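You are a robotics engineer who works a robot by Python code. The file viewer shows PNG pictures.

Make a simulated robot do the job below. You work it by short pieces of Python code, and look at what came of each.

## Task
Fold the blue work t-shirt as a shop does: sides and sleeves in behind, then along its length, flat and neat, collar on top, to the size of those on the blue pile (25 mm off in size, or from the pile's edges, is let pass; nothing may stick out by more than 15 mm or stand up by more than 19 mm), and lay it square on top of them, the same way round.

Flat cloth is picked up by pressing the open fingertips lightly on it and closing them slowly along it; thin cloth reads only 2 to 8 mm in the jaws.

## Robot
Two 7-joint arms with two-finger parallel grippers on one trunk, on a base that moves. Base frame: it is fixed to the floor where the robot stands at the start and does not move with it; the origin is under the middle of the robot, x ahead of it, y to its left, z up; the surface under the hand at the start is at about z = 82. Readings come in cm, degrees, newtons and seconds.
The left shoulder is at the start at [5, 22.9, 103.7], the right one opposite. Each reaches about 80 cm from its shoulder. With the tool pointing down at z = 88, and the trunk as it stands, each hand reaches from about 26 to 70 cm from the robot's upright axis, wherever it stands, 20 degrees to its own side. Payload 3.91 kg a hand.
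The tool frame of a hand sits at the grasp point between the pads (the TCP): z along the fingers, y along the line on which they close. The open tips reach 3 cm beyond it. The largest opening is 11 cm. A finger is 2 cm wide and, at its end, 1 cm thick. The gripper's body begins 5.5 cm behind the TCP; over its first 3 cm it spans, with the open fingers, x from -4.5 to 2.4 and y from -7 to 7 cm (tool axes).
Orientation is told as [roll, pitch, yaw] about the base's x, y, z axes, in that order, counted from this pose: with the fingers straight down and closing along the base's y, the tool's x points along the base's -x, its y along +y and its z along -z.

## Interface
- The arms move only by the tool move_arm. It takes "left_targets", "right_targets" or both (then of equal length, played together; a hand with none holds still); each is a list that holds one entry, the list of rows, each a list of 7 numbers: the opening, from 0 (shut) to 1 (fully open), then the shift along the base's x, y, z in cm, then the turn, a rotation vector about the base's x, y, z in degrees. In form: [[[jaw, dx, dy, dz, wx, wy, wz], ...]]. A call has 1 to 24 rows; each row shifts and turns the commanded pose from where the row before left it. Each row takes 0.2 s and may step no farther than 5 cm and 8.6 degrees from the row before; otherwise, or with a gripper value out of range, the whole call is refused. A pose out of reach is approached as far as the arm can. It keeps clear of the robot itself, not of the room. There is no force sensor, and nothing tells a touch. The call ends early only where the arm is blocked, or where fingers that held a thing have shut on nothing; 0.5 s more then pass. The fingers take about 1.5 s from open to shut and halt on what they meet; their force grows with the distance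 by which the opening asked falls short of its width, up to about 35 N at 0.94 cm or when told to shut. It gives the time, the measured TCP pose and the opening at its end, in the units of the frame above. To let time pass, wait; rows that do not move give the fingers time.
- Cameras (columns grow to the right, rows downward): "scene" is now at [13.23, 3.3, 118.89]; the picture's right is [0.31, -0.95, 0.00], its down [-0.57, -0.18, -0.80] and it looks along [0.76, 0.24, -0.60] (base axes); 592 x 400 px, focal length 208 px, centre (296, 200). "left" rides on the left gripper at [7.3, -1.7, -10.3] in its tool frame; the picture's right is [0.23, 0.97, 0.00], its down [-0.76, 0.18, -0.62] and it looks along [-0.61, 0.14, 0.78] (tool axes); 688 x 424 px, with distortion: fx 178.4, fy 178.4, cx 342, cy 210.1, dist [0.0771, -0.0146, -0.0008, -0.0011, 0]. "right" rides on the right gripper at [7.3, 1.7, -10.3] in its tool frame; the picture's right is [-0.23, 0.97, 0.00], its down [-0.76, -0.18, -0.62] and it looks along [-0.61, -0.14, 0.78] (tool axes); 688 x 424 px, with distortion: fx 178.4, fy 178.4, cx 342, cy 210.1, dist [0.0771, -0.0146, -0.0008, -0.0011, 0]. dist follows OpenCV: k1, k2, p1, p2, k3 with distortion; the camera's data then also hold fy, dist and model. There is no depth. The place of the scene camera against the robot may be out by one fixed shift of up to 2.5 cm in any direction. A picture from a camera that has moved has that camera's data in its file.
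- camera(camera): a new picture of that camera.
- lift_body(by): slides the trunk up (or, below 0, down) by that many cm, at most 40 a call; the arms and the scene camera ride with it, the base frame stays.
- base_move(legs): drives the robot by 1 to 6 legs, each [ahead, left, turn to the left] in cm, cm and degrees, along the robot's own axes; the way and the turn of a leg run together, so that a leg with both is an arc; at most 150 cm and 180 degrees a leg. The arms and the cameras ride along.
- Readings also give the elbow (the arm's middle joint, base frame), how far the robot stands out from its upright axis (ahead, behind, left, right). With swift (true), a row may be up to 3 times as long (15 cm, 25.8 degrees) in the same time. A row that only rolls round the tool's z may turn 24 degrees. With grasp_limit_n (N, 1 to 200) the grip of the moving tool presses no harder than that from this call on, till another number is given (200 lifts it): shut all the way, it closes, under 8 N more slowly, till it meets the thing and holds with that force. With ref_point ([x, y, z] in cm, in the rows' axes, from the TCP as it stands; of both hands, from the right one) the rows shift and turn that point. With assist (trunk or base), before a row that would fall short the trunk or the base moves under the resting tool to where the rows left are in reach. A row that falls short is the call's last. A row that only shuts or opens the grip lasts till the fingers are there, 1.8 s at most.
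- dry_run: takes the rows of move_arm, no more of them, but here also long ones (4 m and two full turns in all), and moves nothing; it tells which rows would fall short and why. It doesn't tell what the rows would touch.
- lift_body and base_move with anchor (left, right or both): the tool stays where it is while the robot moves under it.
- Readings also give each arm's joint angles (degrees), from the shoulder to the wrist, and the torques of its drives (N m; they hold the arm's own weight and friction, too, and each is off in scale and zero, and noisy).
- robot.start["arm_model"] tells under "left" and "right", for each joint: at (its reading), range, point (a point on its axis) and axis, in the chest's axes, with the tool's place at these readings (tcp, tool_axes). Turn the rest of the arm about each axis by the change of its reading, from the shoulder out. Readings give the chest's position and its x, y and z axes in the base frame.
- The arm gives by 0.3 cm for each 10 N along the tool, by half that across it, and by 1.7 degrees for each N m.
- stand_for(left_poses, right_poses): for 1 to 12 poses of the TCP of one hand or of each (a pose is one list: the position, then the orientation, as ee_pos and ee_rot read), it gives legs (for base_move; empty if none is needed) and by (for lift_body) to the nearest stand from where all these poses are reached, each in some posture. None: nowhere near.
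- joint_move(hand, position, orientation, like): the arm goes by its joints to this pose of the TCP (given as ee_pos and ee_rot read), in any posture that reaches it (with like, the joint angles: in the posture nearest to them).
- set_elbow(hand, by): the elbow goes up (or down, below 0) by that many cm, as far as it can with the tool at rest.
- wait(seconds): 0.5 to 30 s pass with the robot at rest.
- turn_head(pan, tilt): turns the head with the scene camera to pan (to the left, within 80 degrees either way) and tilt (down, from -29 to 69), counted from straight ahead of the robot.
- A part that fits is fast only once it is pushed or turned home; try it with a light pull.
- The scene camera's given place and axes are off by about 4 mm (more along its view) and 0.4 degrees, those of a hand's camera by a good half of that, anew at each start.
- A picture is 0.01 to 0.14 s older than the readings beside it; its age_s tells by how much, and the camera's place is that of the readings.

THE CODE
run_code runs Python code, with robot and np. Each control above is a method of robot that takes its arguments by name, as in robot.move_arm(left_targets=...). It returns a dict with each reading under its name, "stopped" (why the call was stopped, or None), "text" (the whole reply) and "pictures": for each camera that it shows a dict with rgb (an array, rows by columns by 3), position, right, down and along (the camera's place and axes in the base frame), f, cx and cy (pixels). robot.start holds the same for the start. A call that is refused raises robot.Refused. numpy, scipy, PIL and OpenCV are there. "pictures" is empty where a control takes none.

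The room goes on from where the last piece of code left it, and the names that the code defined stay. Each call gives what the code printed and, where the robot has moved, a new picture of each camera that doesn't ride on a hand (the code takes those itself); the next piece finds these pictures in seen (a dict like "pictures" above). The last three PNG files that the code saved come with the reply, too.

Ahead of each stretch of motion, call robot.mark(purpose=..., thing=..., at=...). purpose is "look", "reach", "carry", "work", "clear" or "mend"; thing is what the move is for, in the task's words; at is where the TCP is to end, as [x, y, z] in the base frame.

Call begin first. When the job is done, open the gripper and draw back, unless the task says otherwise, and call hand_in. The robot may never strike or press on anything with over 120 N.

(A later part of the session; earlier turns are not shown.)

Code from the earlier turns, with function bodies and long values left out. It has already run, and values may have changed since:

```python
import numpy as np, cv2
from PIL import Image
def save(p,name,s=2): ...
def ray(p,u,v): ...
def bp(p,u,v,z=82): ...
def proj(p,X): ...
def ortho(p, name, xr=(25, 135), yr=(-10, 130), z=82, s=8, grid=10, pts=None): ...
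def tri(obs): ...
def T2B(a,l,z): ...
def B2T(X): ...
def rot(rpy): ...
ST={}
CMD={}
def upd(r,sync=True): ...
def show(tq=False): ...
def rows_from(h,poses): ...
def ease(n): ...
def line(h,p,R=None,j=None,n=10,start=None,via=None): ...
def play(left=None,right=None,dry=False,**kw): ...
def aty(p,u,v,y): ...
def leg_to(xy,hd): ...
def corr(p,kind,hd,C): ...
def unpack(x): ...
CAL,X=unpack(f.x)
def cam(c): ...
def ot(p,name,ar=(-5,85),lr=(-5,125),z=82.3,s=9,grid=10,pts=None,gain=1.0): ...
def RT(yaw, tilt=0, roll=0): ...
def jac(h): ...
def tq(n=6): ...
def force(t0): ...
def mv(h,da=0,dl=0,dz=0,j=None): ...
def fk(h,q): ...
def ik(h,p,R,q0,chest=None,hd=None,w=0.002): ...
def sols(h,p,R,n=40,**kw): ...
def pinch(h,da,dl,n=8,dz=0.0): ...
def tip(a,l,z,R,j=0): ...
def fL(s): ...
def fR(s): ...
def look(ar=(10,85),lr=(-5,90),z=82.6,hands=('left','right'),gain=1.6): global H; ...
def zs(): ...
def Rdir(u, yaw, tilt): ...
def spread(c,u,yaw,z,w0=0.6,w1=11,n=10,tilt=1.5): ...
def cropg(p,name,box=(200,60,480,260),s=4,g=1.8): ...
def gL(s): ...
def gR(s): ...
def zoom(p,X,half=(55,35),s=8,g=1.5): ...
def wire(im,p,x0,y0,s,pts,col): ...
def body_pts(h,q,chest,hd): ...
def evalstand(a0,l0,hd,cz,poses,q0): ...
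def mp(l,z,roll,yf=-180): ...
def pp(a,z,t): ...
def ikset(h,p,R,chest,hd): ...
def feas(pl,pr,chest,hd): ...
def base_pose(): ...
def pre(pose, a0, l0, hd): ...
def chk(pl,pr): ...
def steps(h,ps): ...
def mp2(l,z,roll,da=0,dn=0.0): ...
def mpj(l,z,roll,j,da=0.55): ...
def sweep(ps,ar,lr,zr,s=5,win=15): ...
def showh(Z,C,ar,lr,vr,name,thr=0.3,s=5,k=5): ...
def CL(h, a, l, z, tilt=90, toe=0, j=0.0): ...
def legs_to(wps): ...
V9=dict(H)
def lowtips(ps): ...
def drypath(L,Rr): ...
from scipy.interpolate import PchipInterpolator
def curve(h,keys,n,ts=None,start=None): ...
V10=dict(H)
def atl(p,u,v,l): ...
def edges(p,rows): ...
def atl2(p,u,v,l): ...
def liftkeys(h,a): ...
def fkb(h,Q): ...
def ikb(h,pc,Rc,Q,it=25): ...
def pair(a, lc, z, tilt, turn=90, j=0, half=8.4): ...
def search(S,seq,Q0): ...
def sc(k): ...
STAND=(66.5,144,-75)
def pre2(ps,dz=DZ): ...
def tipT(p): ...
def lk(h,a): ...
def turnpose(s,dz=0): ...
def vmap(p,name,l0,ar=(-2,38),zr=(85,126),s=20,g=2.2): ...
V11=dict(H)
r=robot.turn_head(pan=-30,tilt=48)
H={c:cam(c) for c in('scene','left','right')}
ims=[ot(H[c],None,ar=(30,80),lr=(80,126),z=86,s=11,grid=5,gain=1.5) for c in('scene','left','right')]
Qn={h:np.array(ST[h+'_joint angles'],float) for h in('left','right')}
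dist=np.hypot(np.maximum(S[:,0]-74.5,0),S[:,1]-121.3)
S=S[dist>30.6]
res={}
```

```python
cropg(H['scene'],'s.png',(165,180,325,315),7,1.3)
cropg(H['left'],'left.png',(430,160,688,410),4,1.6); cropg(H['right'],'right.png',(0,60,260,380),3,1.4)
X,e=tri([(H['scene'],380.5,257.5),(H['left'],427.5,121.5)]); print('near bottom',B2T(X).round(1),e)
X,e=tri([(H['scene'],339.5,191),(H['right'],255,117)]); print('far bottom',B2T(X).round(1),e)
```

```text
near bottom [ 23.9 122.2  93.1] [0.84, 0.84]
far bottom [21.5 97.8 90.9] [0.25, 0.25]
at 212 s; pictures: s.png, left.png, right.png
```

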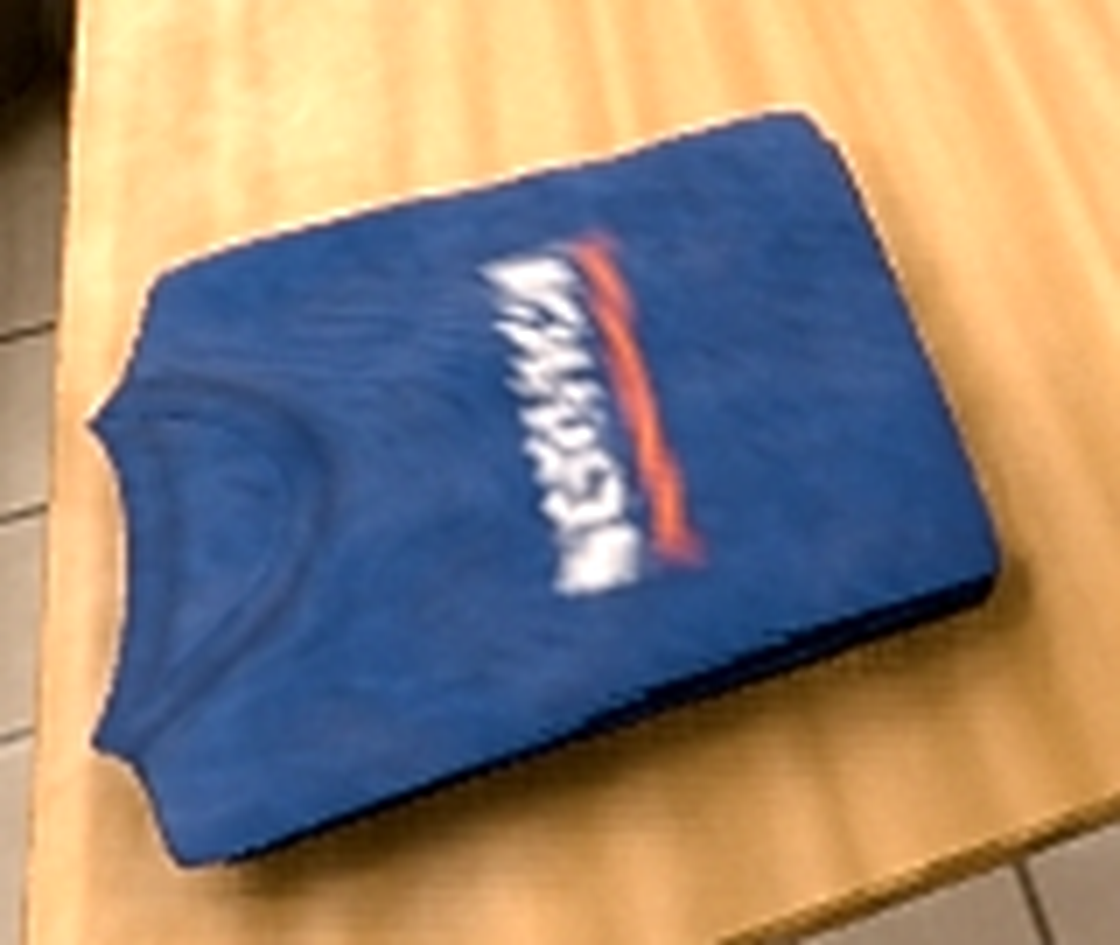

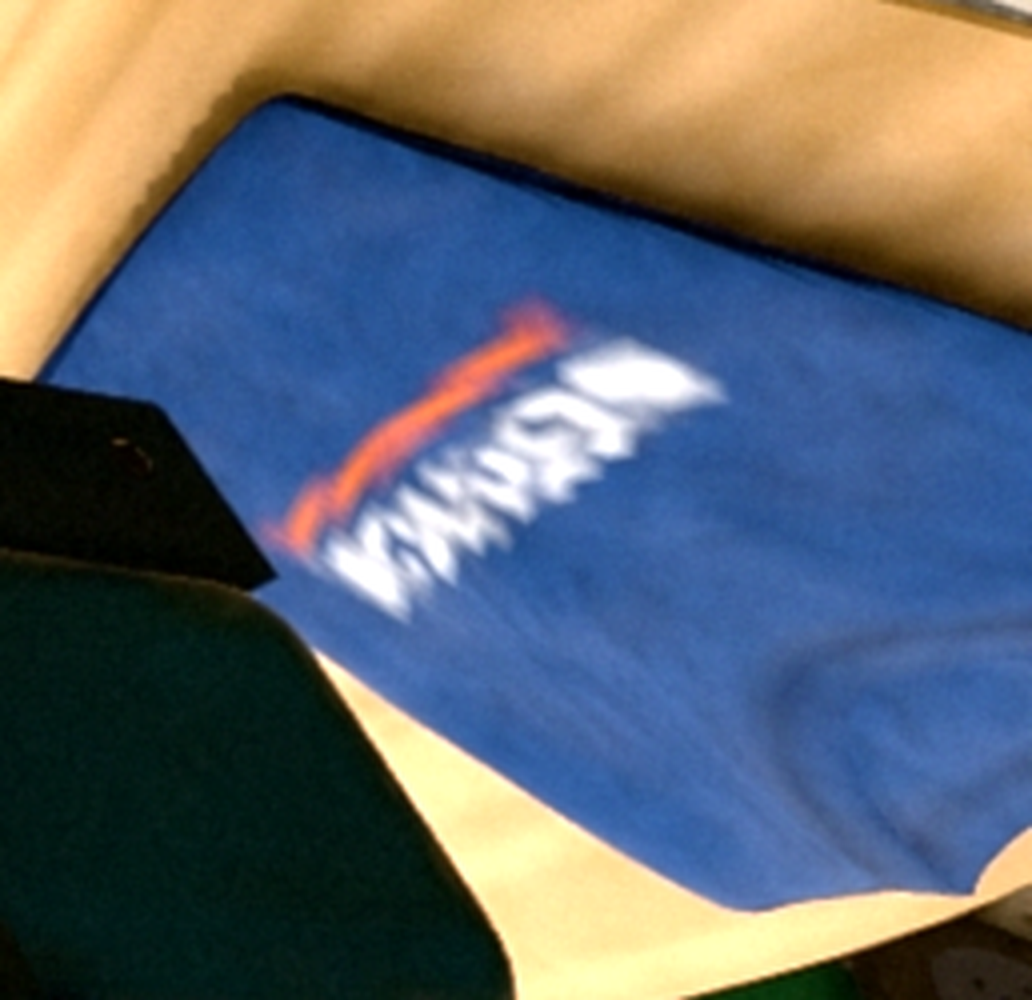

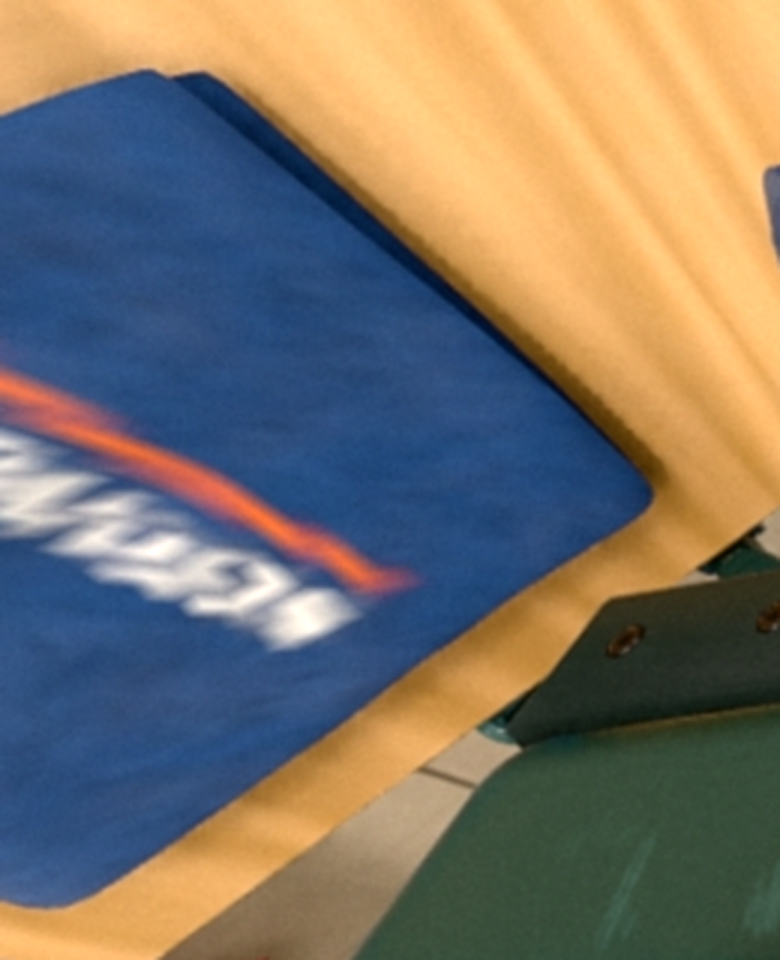

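```python
def T3(*o):
    X,e=tri([(H[c],u,v) for c,u,v in o]); return B2T(X).round(2),e
print('corner',T3(('left',501.3,185),('right',216.7,225)))
print('redend',T3(('left',565,241),('right',130,252.7)),T3(('left',565,241),('scene',165+678/7,180+548/7)))
print('white',T3(('left',430+722/4,160+392/4),('right',278/3,60+648/3)),T3(('left',430+722/4,160+392/4),('scene',165+560/7,180+592/7)))
print('farneck',T3(('left',673.3,383.3),('scene',177.9,241)))
for z in(85,86):
    print(z,'scene',[B2T(bp(H['scene'],165+u/7,180+v/7,z)).round(1)[:2].tolist() for u,v in((90,427),(92,742),(160,275),(178,865),(815,115),(998,565),(918,335),(127,590))])
    print(z,'left',[B2T(bp(H['left'],430+u/4,160+v/4,z)).round(1)[:2].tolist() for u,v in((973,893),(740,910),(280,97),(150,235))])
    print(z,'right',[B2T(bp(H['right'],u/3,60+v/3,z)).round(1)[:2].tolist() for u,v in((150,70),(655,495),(55,908),(420,280))])
Z,C=sweep([H['left'],H['right']],(36,64),(90,118),(83,89)); showh(Z,C,(36,64),(90,118),(83,89),'h.png')
ims=[ot(p,None,ar=(30,80),lr=(80,126),z=86,s=11,grid=5,gain=1.5) for p in(V9['left'],V9['right'],V10 if 'rgb' in V10 else V10['scene'])]
Image.fromarray(np.hstack(ims)).save('a.png'); print([B2T(V9[c]['position']).round(1) for c in V9]); print(CAL)
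```

```text
corner (array([ 39.19, 113.82,  84.19]), [0.2, 0.2])
redend (array([ 50.57, 109.23,  85.63]), [0.27, 0.27]) (array([ 50.22, 109.5 ,  85.27]), [0.35, 0.35])
white (array([ 55.47, 109.49,  85.67]), [0.45, 0.45]) (array([ 54.96, 109.81,  85.24]), [0.38, 0.38])
farneck (array([72.88, 95.44, 84.1 ]), [0.26, 0.26])
85 scene [[72.4, 96.5], [71.8, 110.4], [69.7, 89.0], [68.9, 115.8], [38.4, 88.7], [38.3, 114.4], [37.8, 103.1], [70.8, 104.7]]
85 left [[72.3, 95.7], [70.3, 88.7], [38.7, 114.1], [38.0, 105.5]]
85 right [[39.9, 87.4], [39.1, 113.6], [70.7, 115.3], [38.9, 96.9]]
86 scene [[72.0, 97.2], [71.4, 110.9], [69.3, 89.9], [68.5, 116.2], [38.6, 89.6], [38.5, 114.9], [38.0, 103.7], [70.4, 105.3]]
86 left [[71.4, 96.4], [69.5, 89.5], [38.6, 114.3], [38.0, 105.9]]
86 right [[39.7, 87.5], [38.9, 113.2], [69.9, 114.8], [38.8, 96.9]]
[array([ 23.5, 154.1, 129.6]), array([ 66.1, 131.3, 112.1]), array([ 27.7, 125.6, 112.4])]
{'scene': array([-0.20415271, -0.38796211, -0.43652615,  0.20525365,  0.39253752,
       -0.10822946]), 'left': array([ 0.07448898, -0.2997099 , -0.00440295,  0.11658278,  0.01850944,
        0.31507438]), 'right': array([ 0.81186826,  0.01349149, -0.20408025,  0.12881054, -0.65416022,
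       -0.15567227])}
at 212 s; pictures: h.png, a.png
```

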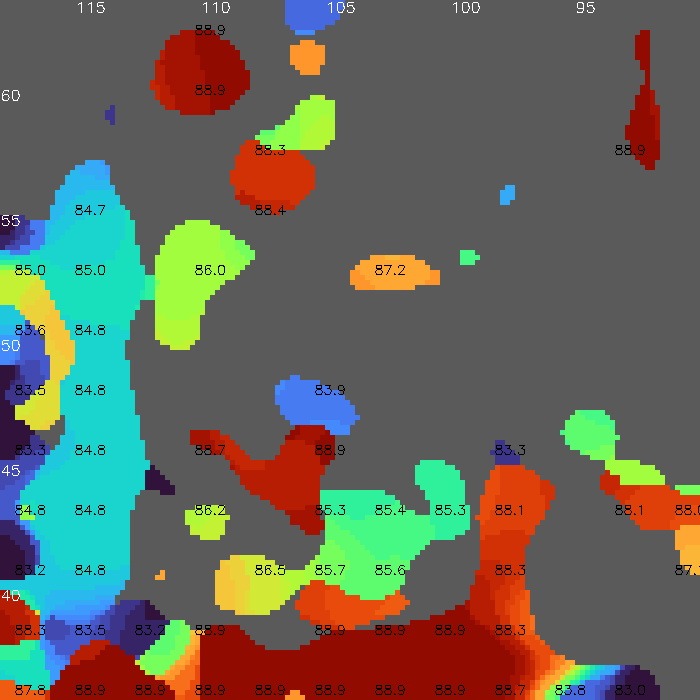

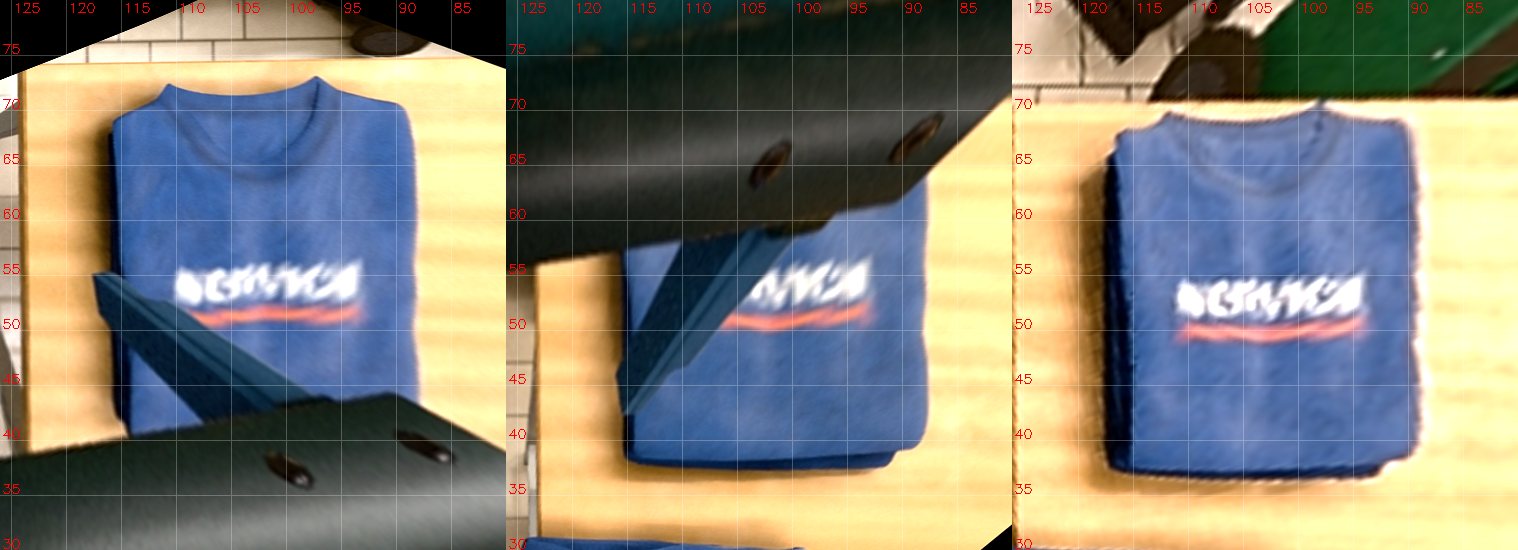

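```python
p=corr(robot.start['pictures']['scene'],'scene',0.0,CAL)
ot(p,'a.png',ar=(-5,85),lr=(-5,125),z=82.5,s=10,grid=5,gain=1.3)
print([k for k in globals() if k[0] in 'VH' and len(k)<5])
def pics(v): return {c:B2T(v[c]['position']).round().tolist() for c in v} if isinstance(v,dict) and 'rgb' not in v else None
for k in list(globals()):
    if k[0] in 'VH' and len(k)<5:
        try: print(k,pics(globals()[k]))
        except Exception as e: pass
```

```text
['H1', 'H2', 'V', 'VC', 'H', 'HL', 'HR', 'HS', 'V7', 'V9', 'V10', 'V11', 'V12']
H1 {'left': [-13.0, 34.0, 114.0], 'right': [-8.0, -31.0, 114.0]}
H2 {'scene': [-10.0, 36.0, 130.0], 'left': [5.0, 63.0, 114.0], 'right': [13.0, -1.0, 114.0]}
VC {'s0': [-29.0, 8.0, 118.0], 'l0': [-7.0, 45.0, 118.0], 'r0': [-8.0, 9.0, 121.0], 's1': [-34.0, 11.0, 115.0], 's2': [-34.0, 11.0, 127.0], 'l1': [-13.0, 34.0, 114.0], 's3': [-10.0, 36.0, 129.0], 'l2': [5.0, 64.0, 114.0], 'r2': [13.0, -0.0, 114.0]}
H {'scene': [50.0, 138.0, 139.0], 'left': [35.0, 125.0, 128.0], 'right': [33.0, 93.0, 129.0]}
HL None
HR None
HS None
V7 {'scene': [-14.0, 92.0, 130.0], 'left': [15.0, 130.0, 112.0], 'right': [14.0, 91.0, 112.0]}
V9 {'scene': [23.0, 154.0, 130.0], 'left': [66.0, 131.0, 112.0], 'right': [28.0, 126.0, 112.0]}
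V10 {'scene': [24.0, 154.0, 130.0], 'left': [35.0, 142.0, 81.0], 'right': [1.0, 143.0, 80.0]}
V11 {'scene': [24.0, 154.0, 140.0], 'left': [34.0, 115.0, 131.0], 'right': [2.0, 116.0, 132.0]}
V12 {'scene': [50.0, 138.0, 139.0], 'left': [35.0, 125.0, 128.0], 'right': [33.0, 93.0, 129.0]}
at 212 s; pictures: a.png
```

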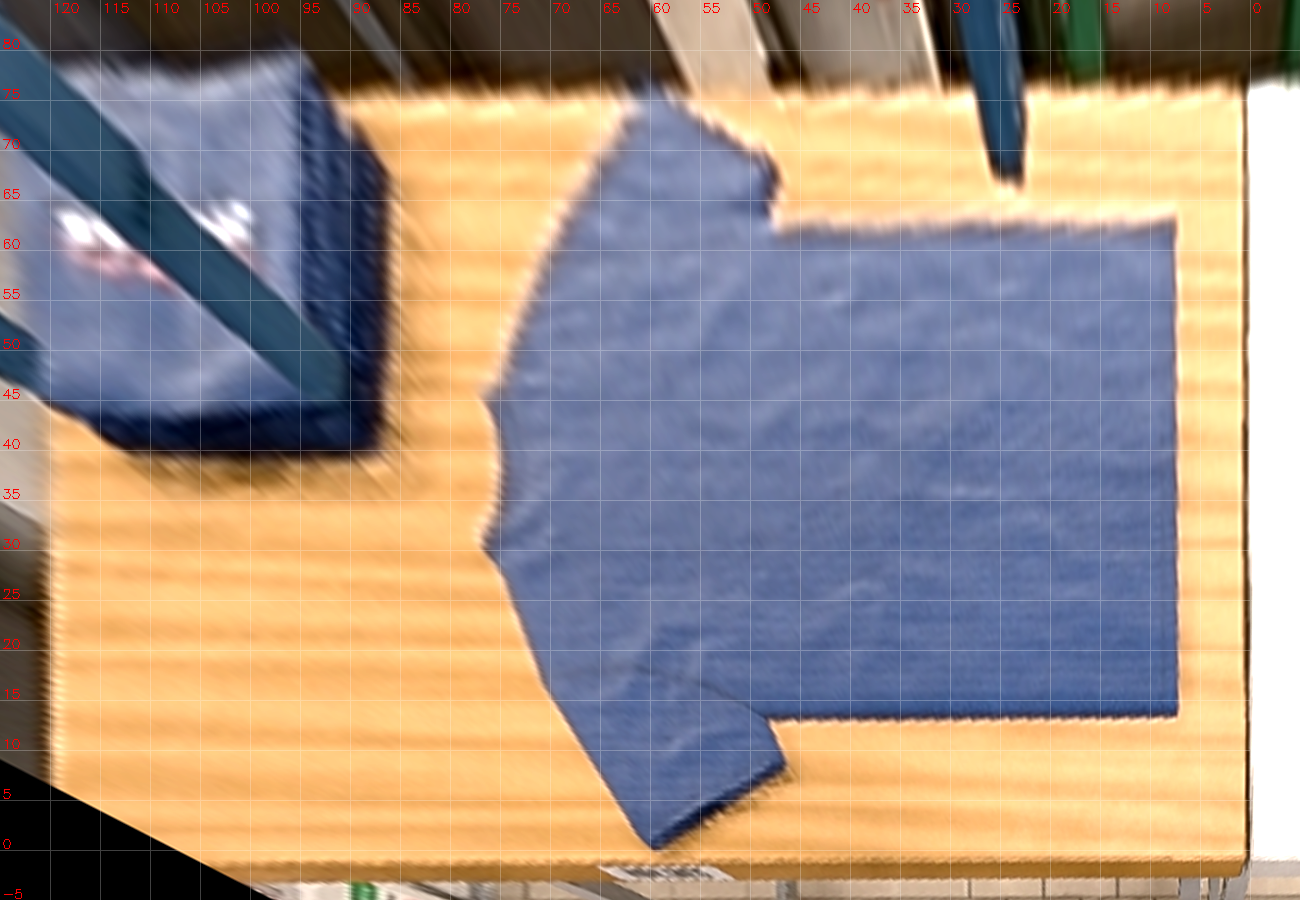

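```python
print([np.degrees((a[1]*b[1].inv()).magnitude()).round(3) for a,b in zip(pair(0,0,0,-90,0),(CL('left',0,0,0,90),CL('right',0,0,0,90)))])
STA=(22,166.8,-90)
lay=[(17.9,99.5,112,-42),(17.9,101,108,-46),(17.9,108,102,-57),(17.9,115,95,-69),(17.9,120.5,88.5,-81),(17.9,123.6,83.3,-90)]
seq=[pair(-5,126,117.5,20,52),pair(8,114,116,-12,24)]+[pair(*k,0) for k in lay]
for cz in(126,120,116):
    o=search(np.array([[*STA,cz]],float),seq,Qn); print(cz,[(round(float(k['e'][0]),1),int(k['m'][0]),int(k['d'][0])) for k in o])
seq2=[[pre(p,*STA) for p in ps] for ps in seq]
print(drypath([s[0] for s in seq2],[s[1] for s in seq2]))
print(legs_to([STA]))
```

```text
[np.float64(0.0), np.float64(0.0)]
126 [(0.0, 8, 6), (0.0, 20, 7), (0.0, 18, 7), (0.0, 19, 7), (0.0, 19, 7), (0.0, 18, 7), (0.0, 14, 7), (0.0, 14, 7)]
120 [(0.0, 6, 5), (0.0, 17, 7), (0.0, 17, 7), (0.0, 19, 7), (0.0, 19, 7), (0.0, 18, 7), (0.0, 9, 7), (0.0, 10, 7)]
116 [(0.0, 4, 4), (0.0, 15, 7), (0.0, 17, 7), (0.0, 19, 7), (0.0, 18, 7), (0.0, 17, 7), (0.0, 6, 7), (0.0, 6, 7)]
every row is in reach
[[-19.789597360576682, -29.18913893455048, -11.5]]
at 212 s; pictures: scene
```

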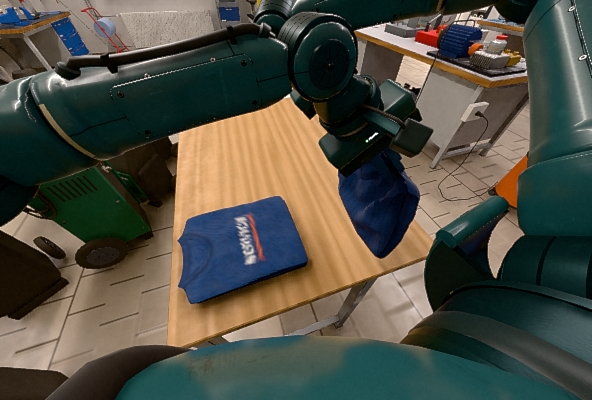

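```python
sq=seq+[pair(17.9,128.5,83.3,-90,0),pair(17.9,127,92,-55,0),pair(17.9,120,85,0,0,half=10.5),pair(17.9,105,103,-25,0,half=10.5),pair(17.9,91,113,-45,0,half=10.5),pair(17.9,108,100,-55,0,half=10.5),pair(17.9,122,85.5,-70,0,half=10.5)]
for l0 in(161,163,165,167):
    o=search(np.array([[20,l0,-90,126]],float),sq,Qn); print(l0,[(round(float(k['e'][0]),1),int(k['m'][0])) for k in o[2:]])
    s2=[[pre(p,20,l0,-90) for p in ps] for ps in sq[1:]]; print(drypath([s[0] for s in s2],[s[1] for s in s2])[:300])
```

```text
161 [(0.0, 18), (0.0, 19), (0.0, 18), (0.0, 16), (0.0, 9), (0.0, 12), (0.0, 14), (0.0, 9), (0.0, 17), (0.0, 18), (0.0, 35), (0.0, 25), (0.0, 31)]
left hand would fall short: row 8, 9 (row 8: the arm would meet the robot's body; short by 4.0 cm and 0.0 degrees; another posture of the arm reaches the last pose; with assist the robot looks for a place from which the rows are in reach)
right hand would fall short: row 8, 9 (row 8: the arm would m
163 [(0.0, 18), (0.0, 19), (0.0, 18), (0.0, 17), (0.0, 11), (0.0, 13), (0.0, 14), (0.0, 10), (0.0, 20), (0.0, 20), (0.0, 35), (0.0, 29), (0.0, 32)]
left hand would fall short: row 8, 9 (row 8: the arm would meet the robot's body; short by 2.0 cm and 0.0 degrees; another posture of the arm reaches the last pose; with assist the robot looks for a place from which the rows are in reach)
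right hand would fall short: row 8, 9 (row 8: the arm would m
165 [(0.0, 18), (0.0, 19), (0.0, 19), (0.0, 18), (0.0, 13), (0.0, 13), (0.0, 14), (0.0, 12), (0.0, 25), (0.0, 25), (0.0, 33), (0.0, 33), (0.0, 32)]
every row is in reach
167 [(0.0, 18), (0.0, 19), (0.0, 19), (0.0, 18), (0.0, 16), (0.0, 14), (0.0, 14), (0.0, 15), (0.0, 30), (0.0, 31), (0.0, 30), (0.0, 37), (0.0, 32)]
every row is in reach
at 212 s; pictures: scene
```

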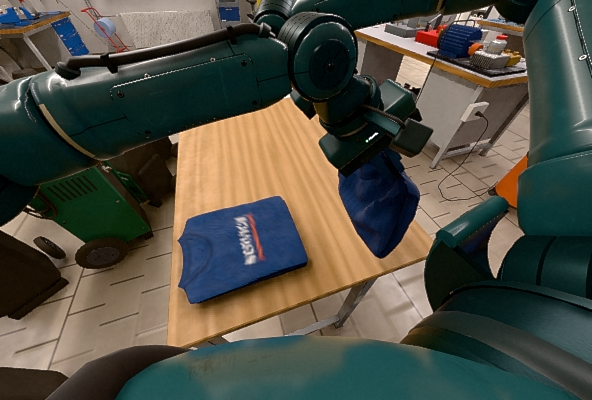

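```python
robot.mark(purpose='mend',thing='blue work t-shirt (folded 2.7 cm too short; back to the table to refold)',at=[float(x) for x in pair(17.9,123.6,83.3,-90,0)[0][0]])
r=robot.base_move(legs=legs_to([(22,167,-90)])); upd(r); show()
r=robot.turn_head(pan=3,tilt=48); upd(r)
def cur():  # parameters of the pair as it stands
    tl,tr=tipT(CMD['left']),tipT(CMD['right']); c=(tl+tr)/2; d=tl-tr; turn=np.degrees(np.arctan2(d[1],d[0]))
    zt=rot([0,0,-3.4-turn]).apply(CMD['left'][1].apply([0,0,-1.])); return np.array([*c,np.degrees(np.arctan2(zt[1],-zt[2])),turn,np.linalg.norm(d)/2])
def ppath(keys,n,j=0,ts=None):
    K=np.array([cur()]+[list(k) for k in keys],float); ts=np.linspace(0,1,len(K)) if ts is None else np.array(ts); f=PchipInterpolator(ts,K)
    ps=[(lambda k:pair(k[0],k[1],k[2],k[3],k[4],j,k[5]))(f(s)) for s in np.clip(ease(n),0,1)]
    return [p[0] for p in ps],[p[1] for p in ps]
c=cur(); print(c.round(1))
L,Rr=ppath([(-1,122,117.5,16,50,8.4),(10,111,116,-14,22,8.4),(17.9,100,113,-40,0,8.4)],22)
print(steps('left',L),steps('right',Rr)); txt=drypath(L,Rr); print(txt)
if 'every row' in txt and not r['stopped']:
    r=play(L,Rr); show()
H={c:cam(c) for c in('scene','left','right')}
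for h in('left','right'): cropg(H[h],h+'.png',(0,0,688,424),2,1.4)
```

```text
left T [ -7.91 139.92 119.83] cmd [ -7.91 139.92 119.83] rot [-41.9, 0.2, -101.7] w 0.77 q [96.3, -16.7, -81.0, 83.1, 99.0, -56.1, 84.6] elb [68.29, 131.7, 129.69] 
right T [-12.17 123.71 119.81] cmd [-12.17 123.71 119.81] rot [42.1, 0.0, 78.4] w 0.83 q [127.9, 40.5, -127.6, 100.0, 96.3, -113.1, -119.8] elb [14.02, 137.1, 140.4] 
t 215.9 base [54.13, 165.12, -86.7] chest [54.13, 164.79, 126.23] out [55.0, 30.0, 30.0, 49.0] stopped None
[-12.  132.3 117.6  41.9  75.2   8.4]
(np.float64(3.18), np.float64(7.24)) (np.float64(1.76), np.float64(7.24))
every row is in reach
left T [ 26.35 101.92 115.25] cmd [ 26.3  101.93 115.3 ] rot [39.9, -0.2, -176.6] w 0.76 q [101.2, 14.3, -101.0, 73.0, 66.7, -65.8, -23.4] elb [84.9, 131.62, 131.79] 
right T [  9.54 101.98 115.27] cmd [  9.5  101.93 115.3 ] rot [-39.9, -0.1, 3.5] w 0.79 q [114.9, 21.7, -122.5, 80.7, 79.5, -50.9, -23.1] elb [23.39, 130.7, 137.6] 
t 222.3 base [54.11, 165.13, -86.7] chest [54.14, 164.79, 126.21] out [68.0, 30.0, 35.0, 40.0] stopped None
at 222 s; pictures: scene, left.png, right.png
```

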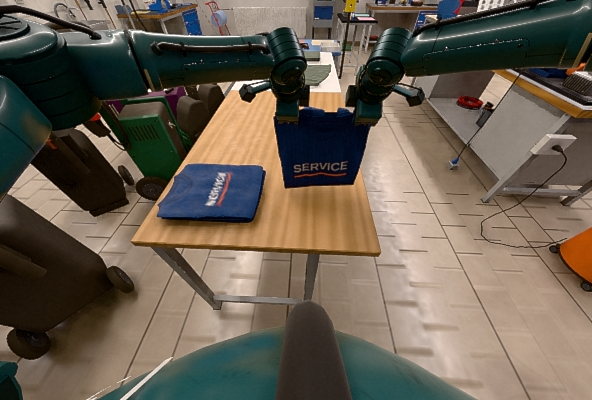

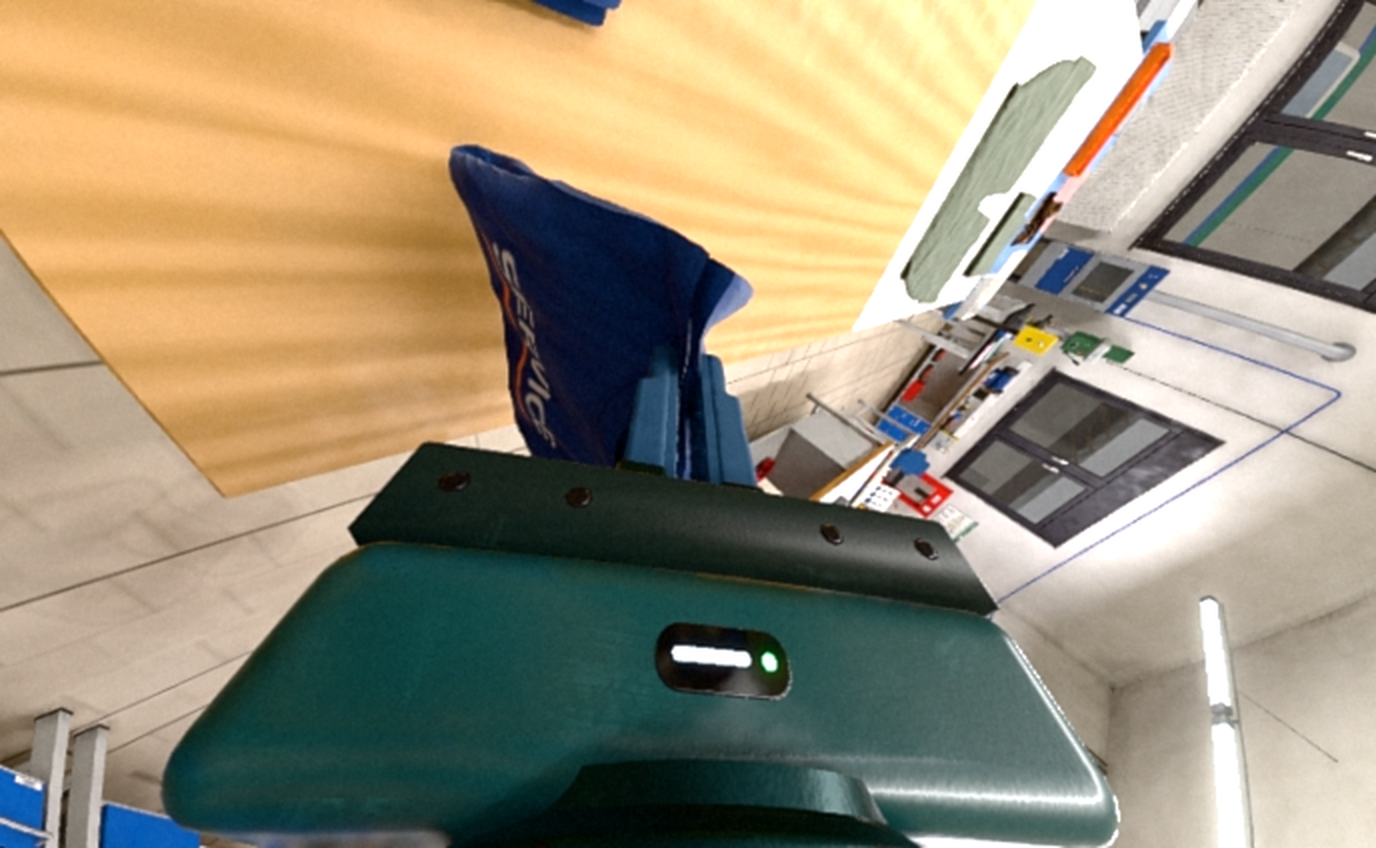

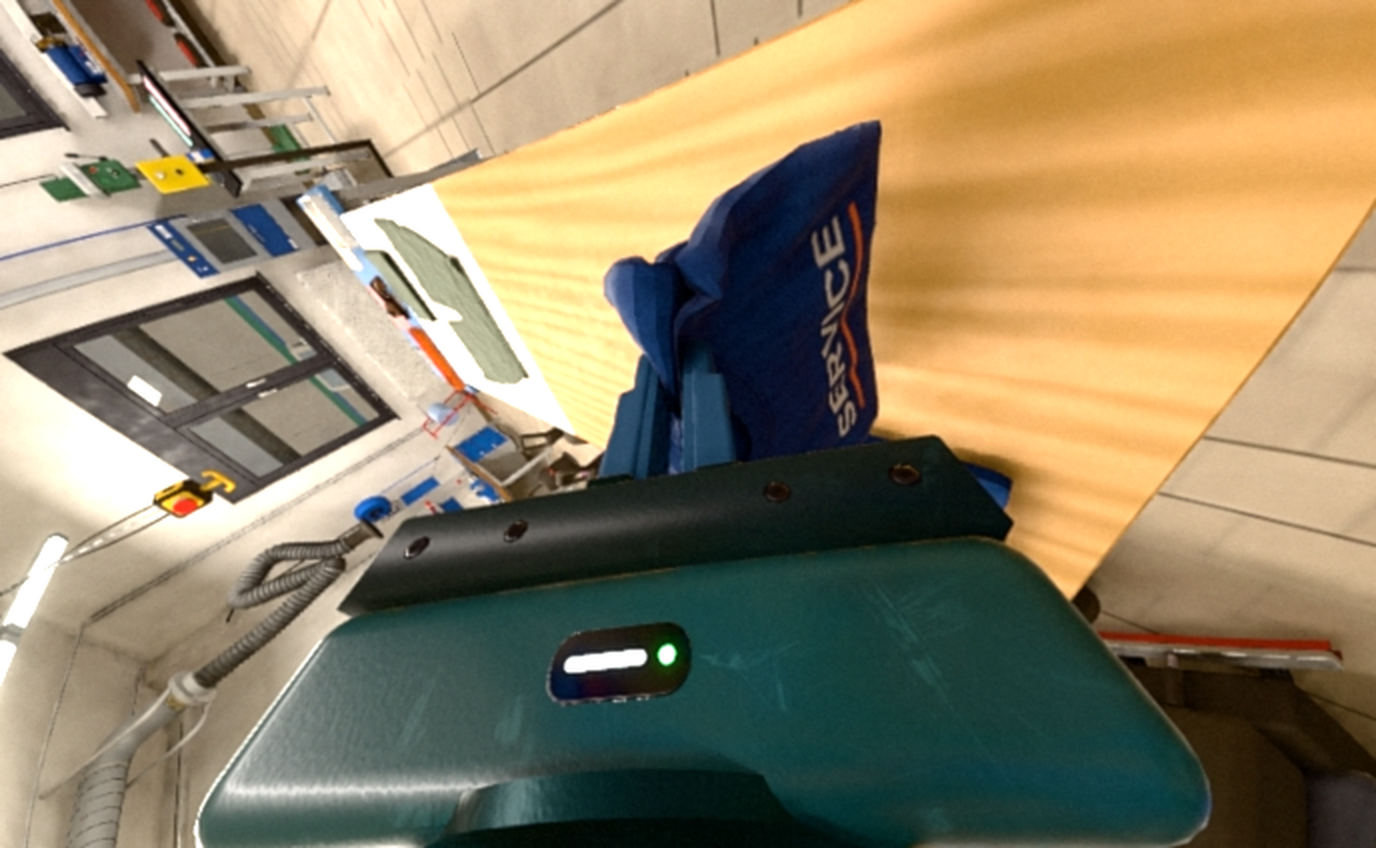

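```python
V13=dict(H)
ims=[ot(H[c],None,ar=(-5,80),lr=(85,130),z=82.1,s=10,grid=5,gain=1.0) for c in('scene','left','right')]
Image.fromarray(np.hstack(ims)).save('a.png')
print('L edge',[B2T(bp(H['left'],u/2,v/2,82.1)).round(2) for u,v in((2,235),(100,361),(223,496))])
print('R edge',[B2T(bp(H['right'],u/2,v/2,82.1)).round(2) for u,v in((1374,203),(1205,436),(1075,597))])
print('S edge',[B2T(bp(H['scene'],u,v,82.1)).round(2) for u,v in((132,241),(380,251.5))])
print(T3(('left',227,74),('scene',284.5,187.5)),T3(('right',439.5,61),('scene',353.5,184.5)),T3(('left',227,74),('right',438,210)))
for c in H: print(c,B2T(H[c]['position']).round(1))
```

```text
L edge [array([ 20.43, 121.49,  82.1 ]), array([ 12.47, 121.52,  82.1 ]), array([ -1.73, 121.15,  82.1 ])]
R edge [array([ 14.37, 121.7 ,  82.1 ]), array([ 30.64, 122.09,  82.1 ]), array([ 56.35, 122.42,  82.1 ])]
S edge [array([ 74.23, 123.3 ,  82.1 ]), array([ -2.1 , 122.65,  82.1 ])]
(array([28.64, 99.98, 85.17]), [0.07, 0.07]) (array([ 4.81, 99.66, 88.34]), [0.84, 0.84]) (array([ 29.39, 101.77,  90.62]), [0.36, 0.36])
scene [ 21.9 154.6 138.9]
left [ 34.  109.7 121.9]
right [  2.4 110.6 121.6]
at 222 s; pictures: a.png
```

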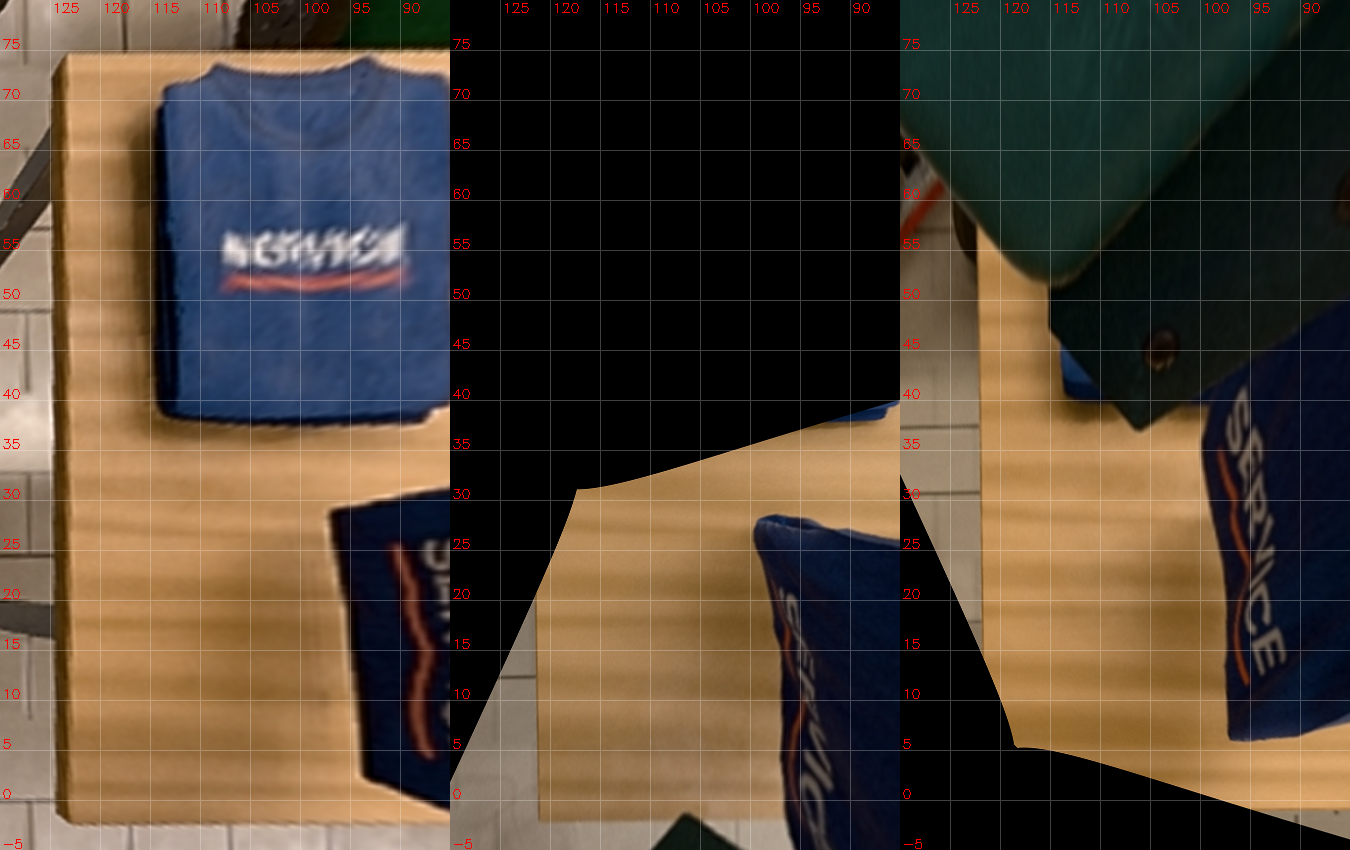

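```python
print([B2T(bp(V11['left'],u/2,v/2,82.1)).round(2) for u,v in((620,2),(598,392))],[B2T(bp(V11['right'],u/2,v/2,82.1)).round(2) for u,v in((741,57),(778,455))])
print([B2T(bp(V11['scene'],u,v,82.1)).round(2) for u,v in((163.5,240),(407.5,286))])
H={c:cam(c) for c in('scene','left','right')}
cropg(H['left'],'left.png',(180,40,400,250),4,1.6); cropg(H['right'],'right.png',(280,40,500,250),4,1.6)
keys=[(17.9,96.8,110,-48,0,8.4),(17.9,101.5,106,-54,0,8.4),(17.9,108.5,100.5,-62,0,8.4),(17.9,115,94.5,-71,0,8.4),(17.9,120.5,88.5,-81,0,8.4),(17.9,123.2,83.4,-90,0,8.4)]
L,Rr=ppath(keys,24); print(steps('left',L),steps('right',Rr),drypath(L,Rr)); print([tipT(p)[1:].round(1).tolist() for p in L])
```

```text
[array([ 40.29, 122.28,  82.1 ]), array([ -1.66, 121.52,  82.1 ])] [array([ -1.15, 121.86,  82.1 ]), array([ 52.75, 121.95,  82.1 ])]
[array([ 74.36, 123.15,  82.1 ]), array([ -2.24, 122.78,  82.1 ])]
(np.float64(3.01), np.float64(2.91)) (np.float64(3.01), np.float64(2.91)) every row is in reach
[[99.1, 112.6], [98.2, 112.2], [97.5, 111.6], [97.0, 110.9], [96.8, 110.1], [97.2, 109.2], [98.4, 108.2], [100.2, 107.0], [101.9, 105.6], [104.0, 104.1], [106.3, 102.3], [108.5, 100.5], [110.6, 98.7], [112.6, 96.8], [114.6, 94.9], [116.4, 93.1], [118.1, 91.4], [119.6, 89.7], [120.6, 88.3], [121.5, 87.0], [122.1, 85.9], [122.6, 84.9], [123.0, 84.1], [123.2, 83.4]]
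at 226 s; pictures: scene, left.png, right.png
```

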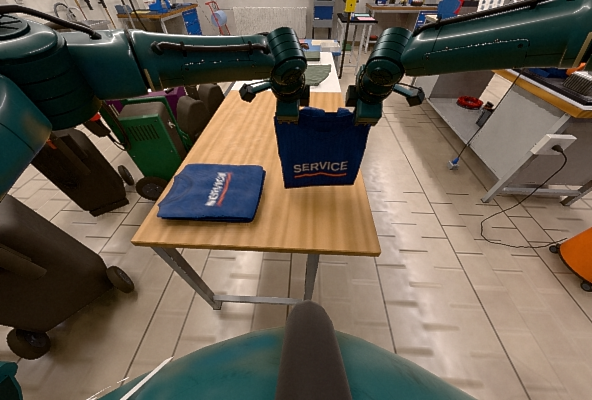

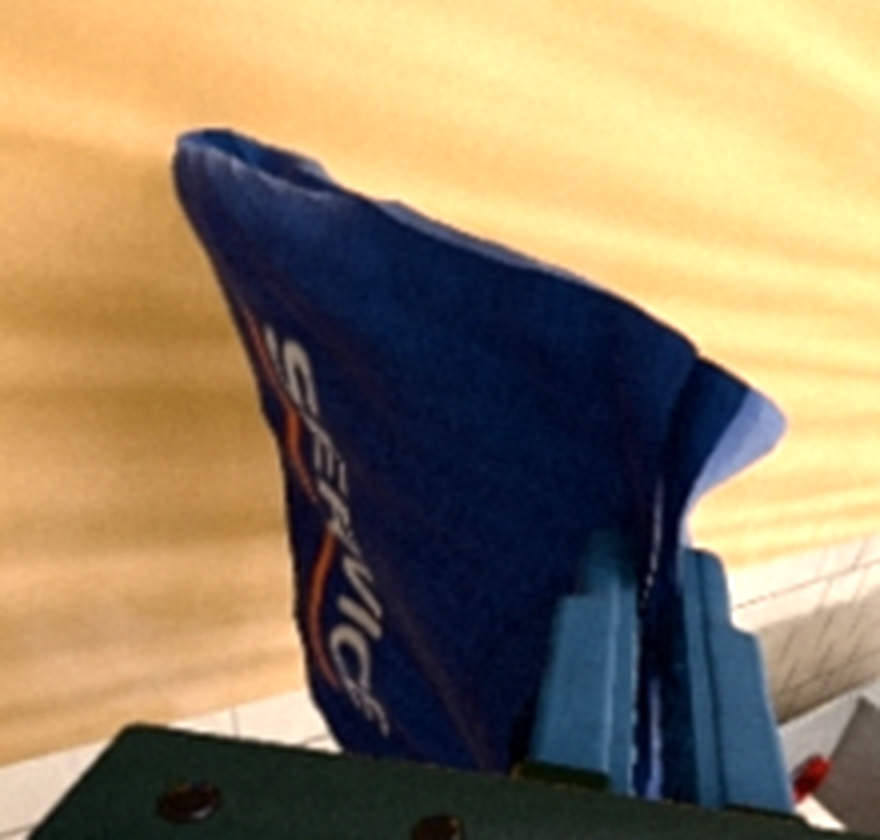

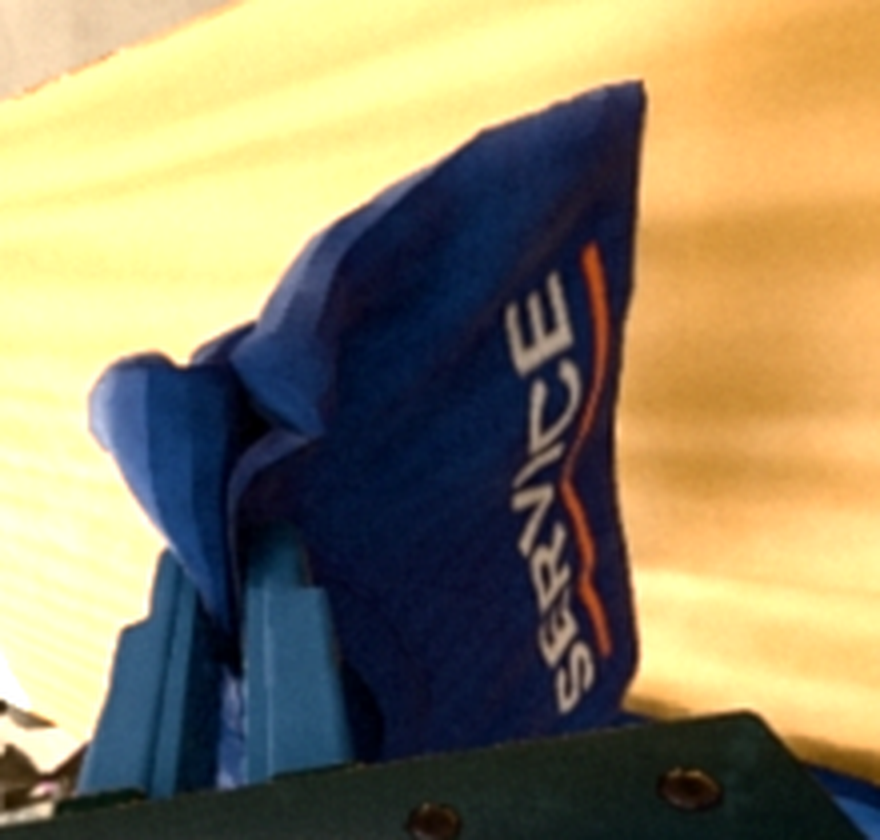

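```python
keys[-1]=(17.9,123.3,83.4,-90,0,8.4); L,Rr=ppath(keys,24)
r=play(L,Rr); show()
if not r['stopped']:
    ps=[pair(17.9,l,z,-90,0,j) for l,z,j in[(123.3,83.4,.15),(123.3,83.3,.3),(123.3,83.1,.45),(123.4,82.9,.58),(123.8,82.8,.68),(125,82.8,.72),(126.6,82.9,.72),(128,83.1,.72),(128.8,83.5,.72)]]
    r=play([p[0] for p in ps],[p[1] for p in ps]); show()
H={c:cam(c) for c in('scene','left','right')}; V14=dict(H)
cropg(H['left'],'left.png',(260,20,460,240),5,2.0); cropg(H['right'],'right.png',(230,20,430,240),5,2.0); cropg(H['scene'],'s.png',(250,150,410,290),7,1.5)
```

```text
left T [ 26.31 126.3   83.43] cmd [ 26.3 126.3  83.4] rot [90.0, 0.1, -176.5] w 0.76 q [40.7, 12.1, -119.3, 79.5, -47.2, -97.5, 36.1] elb [83.3, 142.28, 102.31] 
right T [  9.47 126.39  83.38] cmd [  9.5 126.3  83.4] rot [-89.9, -0.2, 3.4] w 0.77 q [40.9, 25.0, -119.2, 86.7, -52.8, -95.4, 39.9] elb [21.19, 139.6, 103.8] 
t 233.2 base [54.11, 165.13, -86.7] chest [54.15, 164.78, 126.2] out [43.0, 30.0, 35.0, 42.0] stopped None
left T [ 26.33 131.82  83.52] cmd [ 26.3 131.8  83.5] rot [89.9, 0.1, -176.5] w 7.94 q [31.2, 15.6, -113.3, 84.7, -58.4, -99.4, 29.7] elb [84.81, 146.61, 99.82] 
right T [  9.47 131.86  83.52] cmd [  9.5 131.8  83.5] rot [-89.9, -0.1, 3.4] w 7.96 q [32.4, 28.1, -114.9, 91.8, -61.6, -98.2, 34.7] elb [19.5, 143.2, 101.87] 
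t 240.4 base [54.11, 165.13, -86.7] chest [54.15, 164.79, 126.2] out [38.0, 30.0, 36.0, 43.0] stopped None
at 240 s; pictures: scene, left.png, right.png, s.png
```

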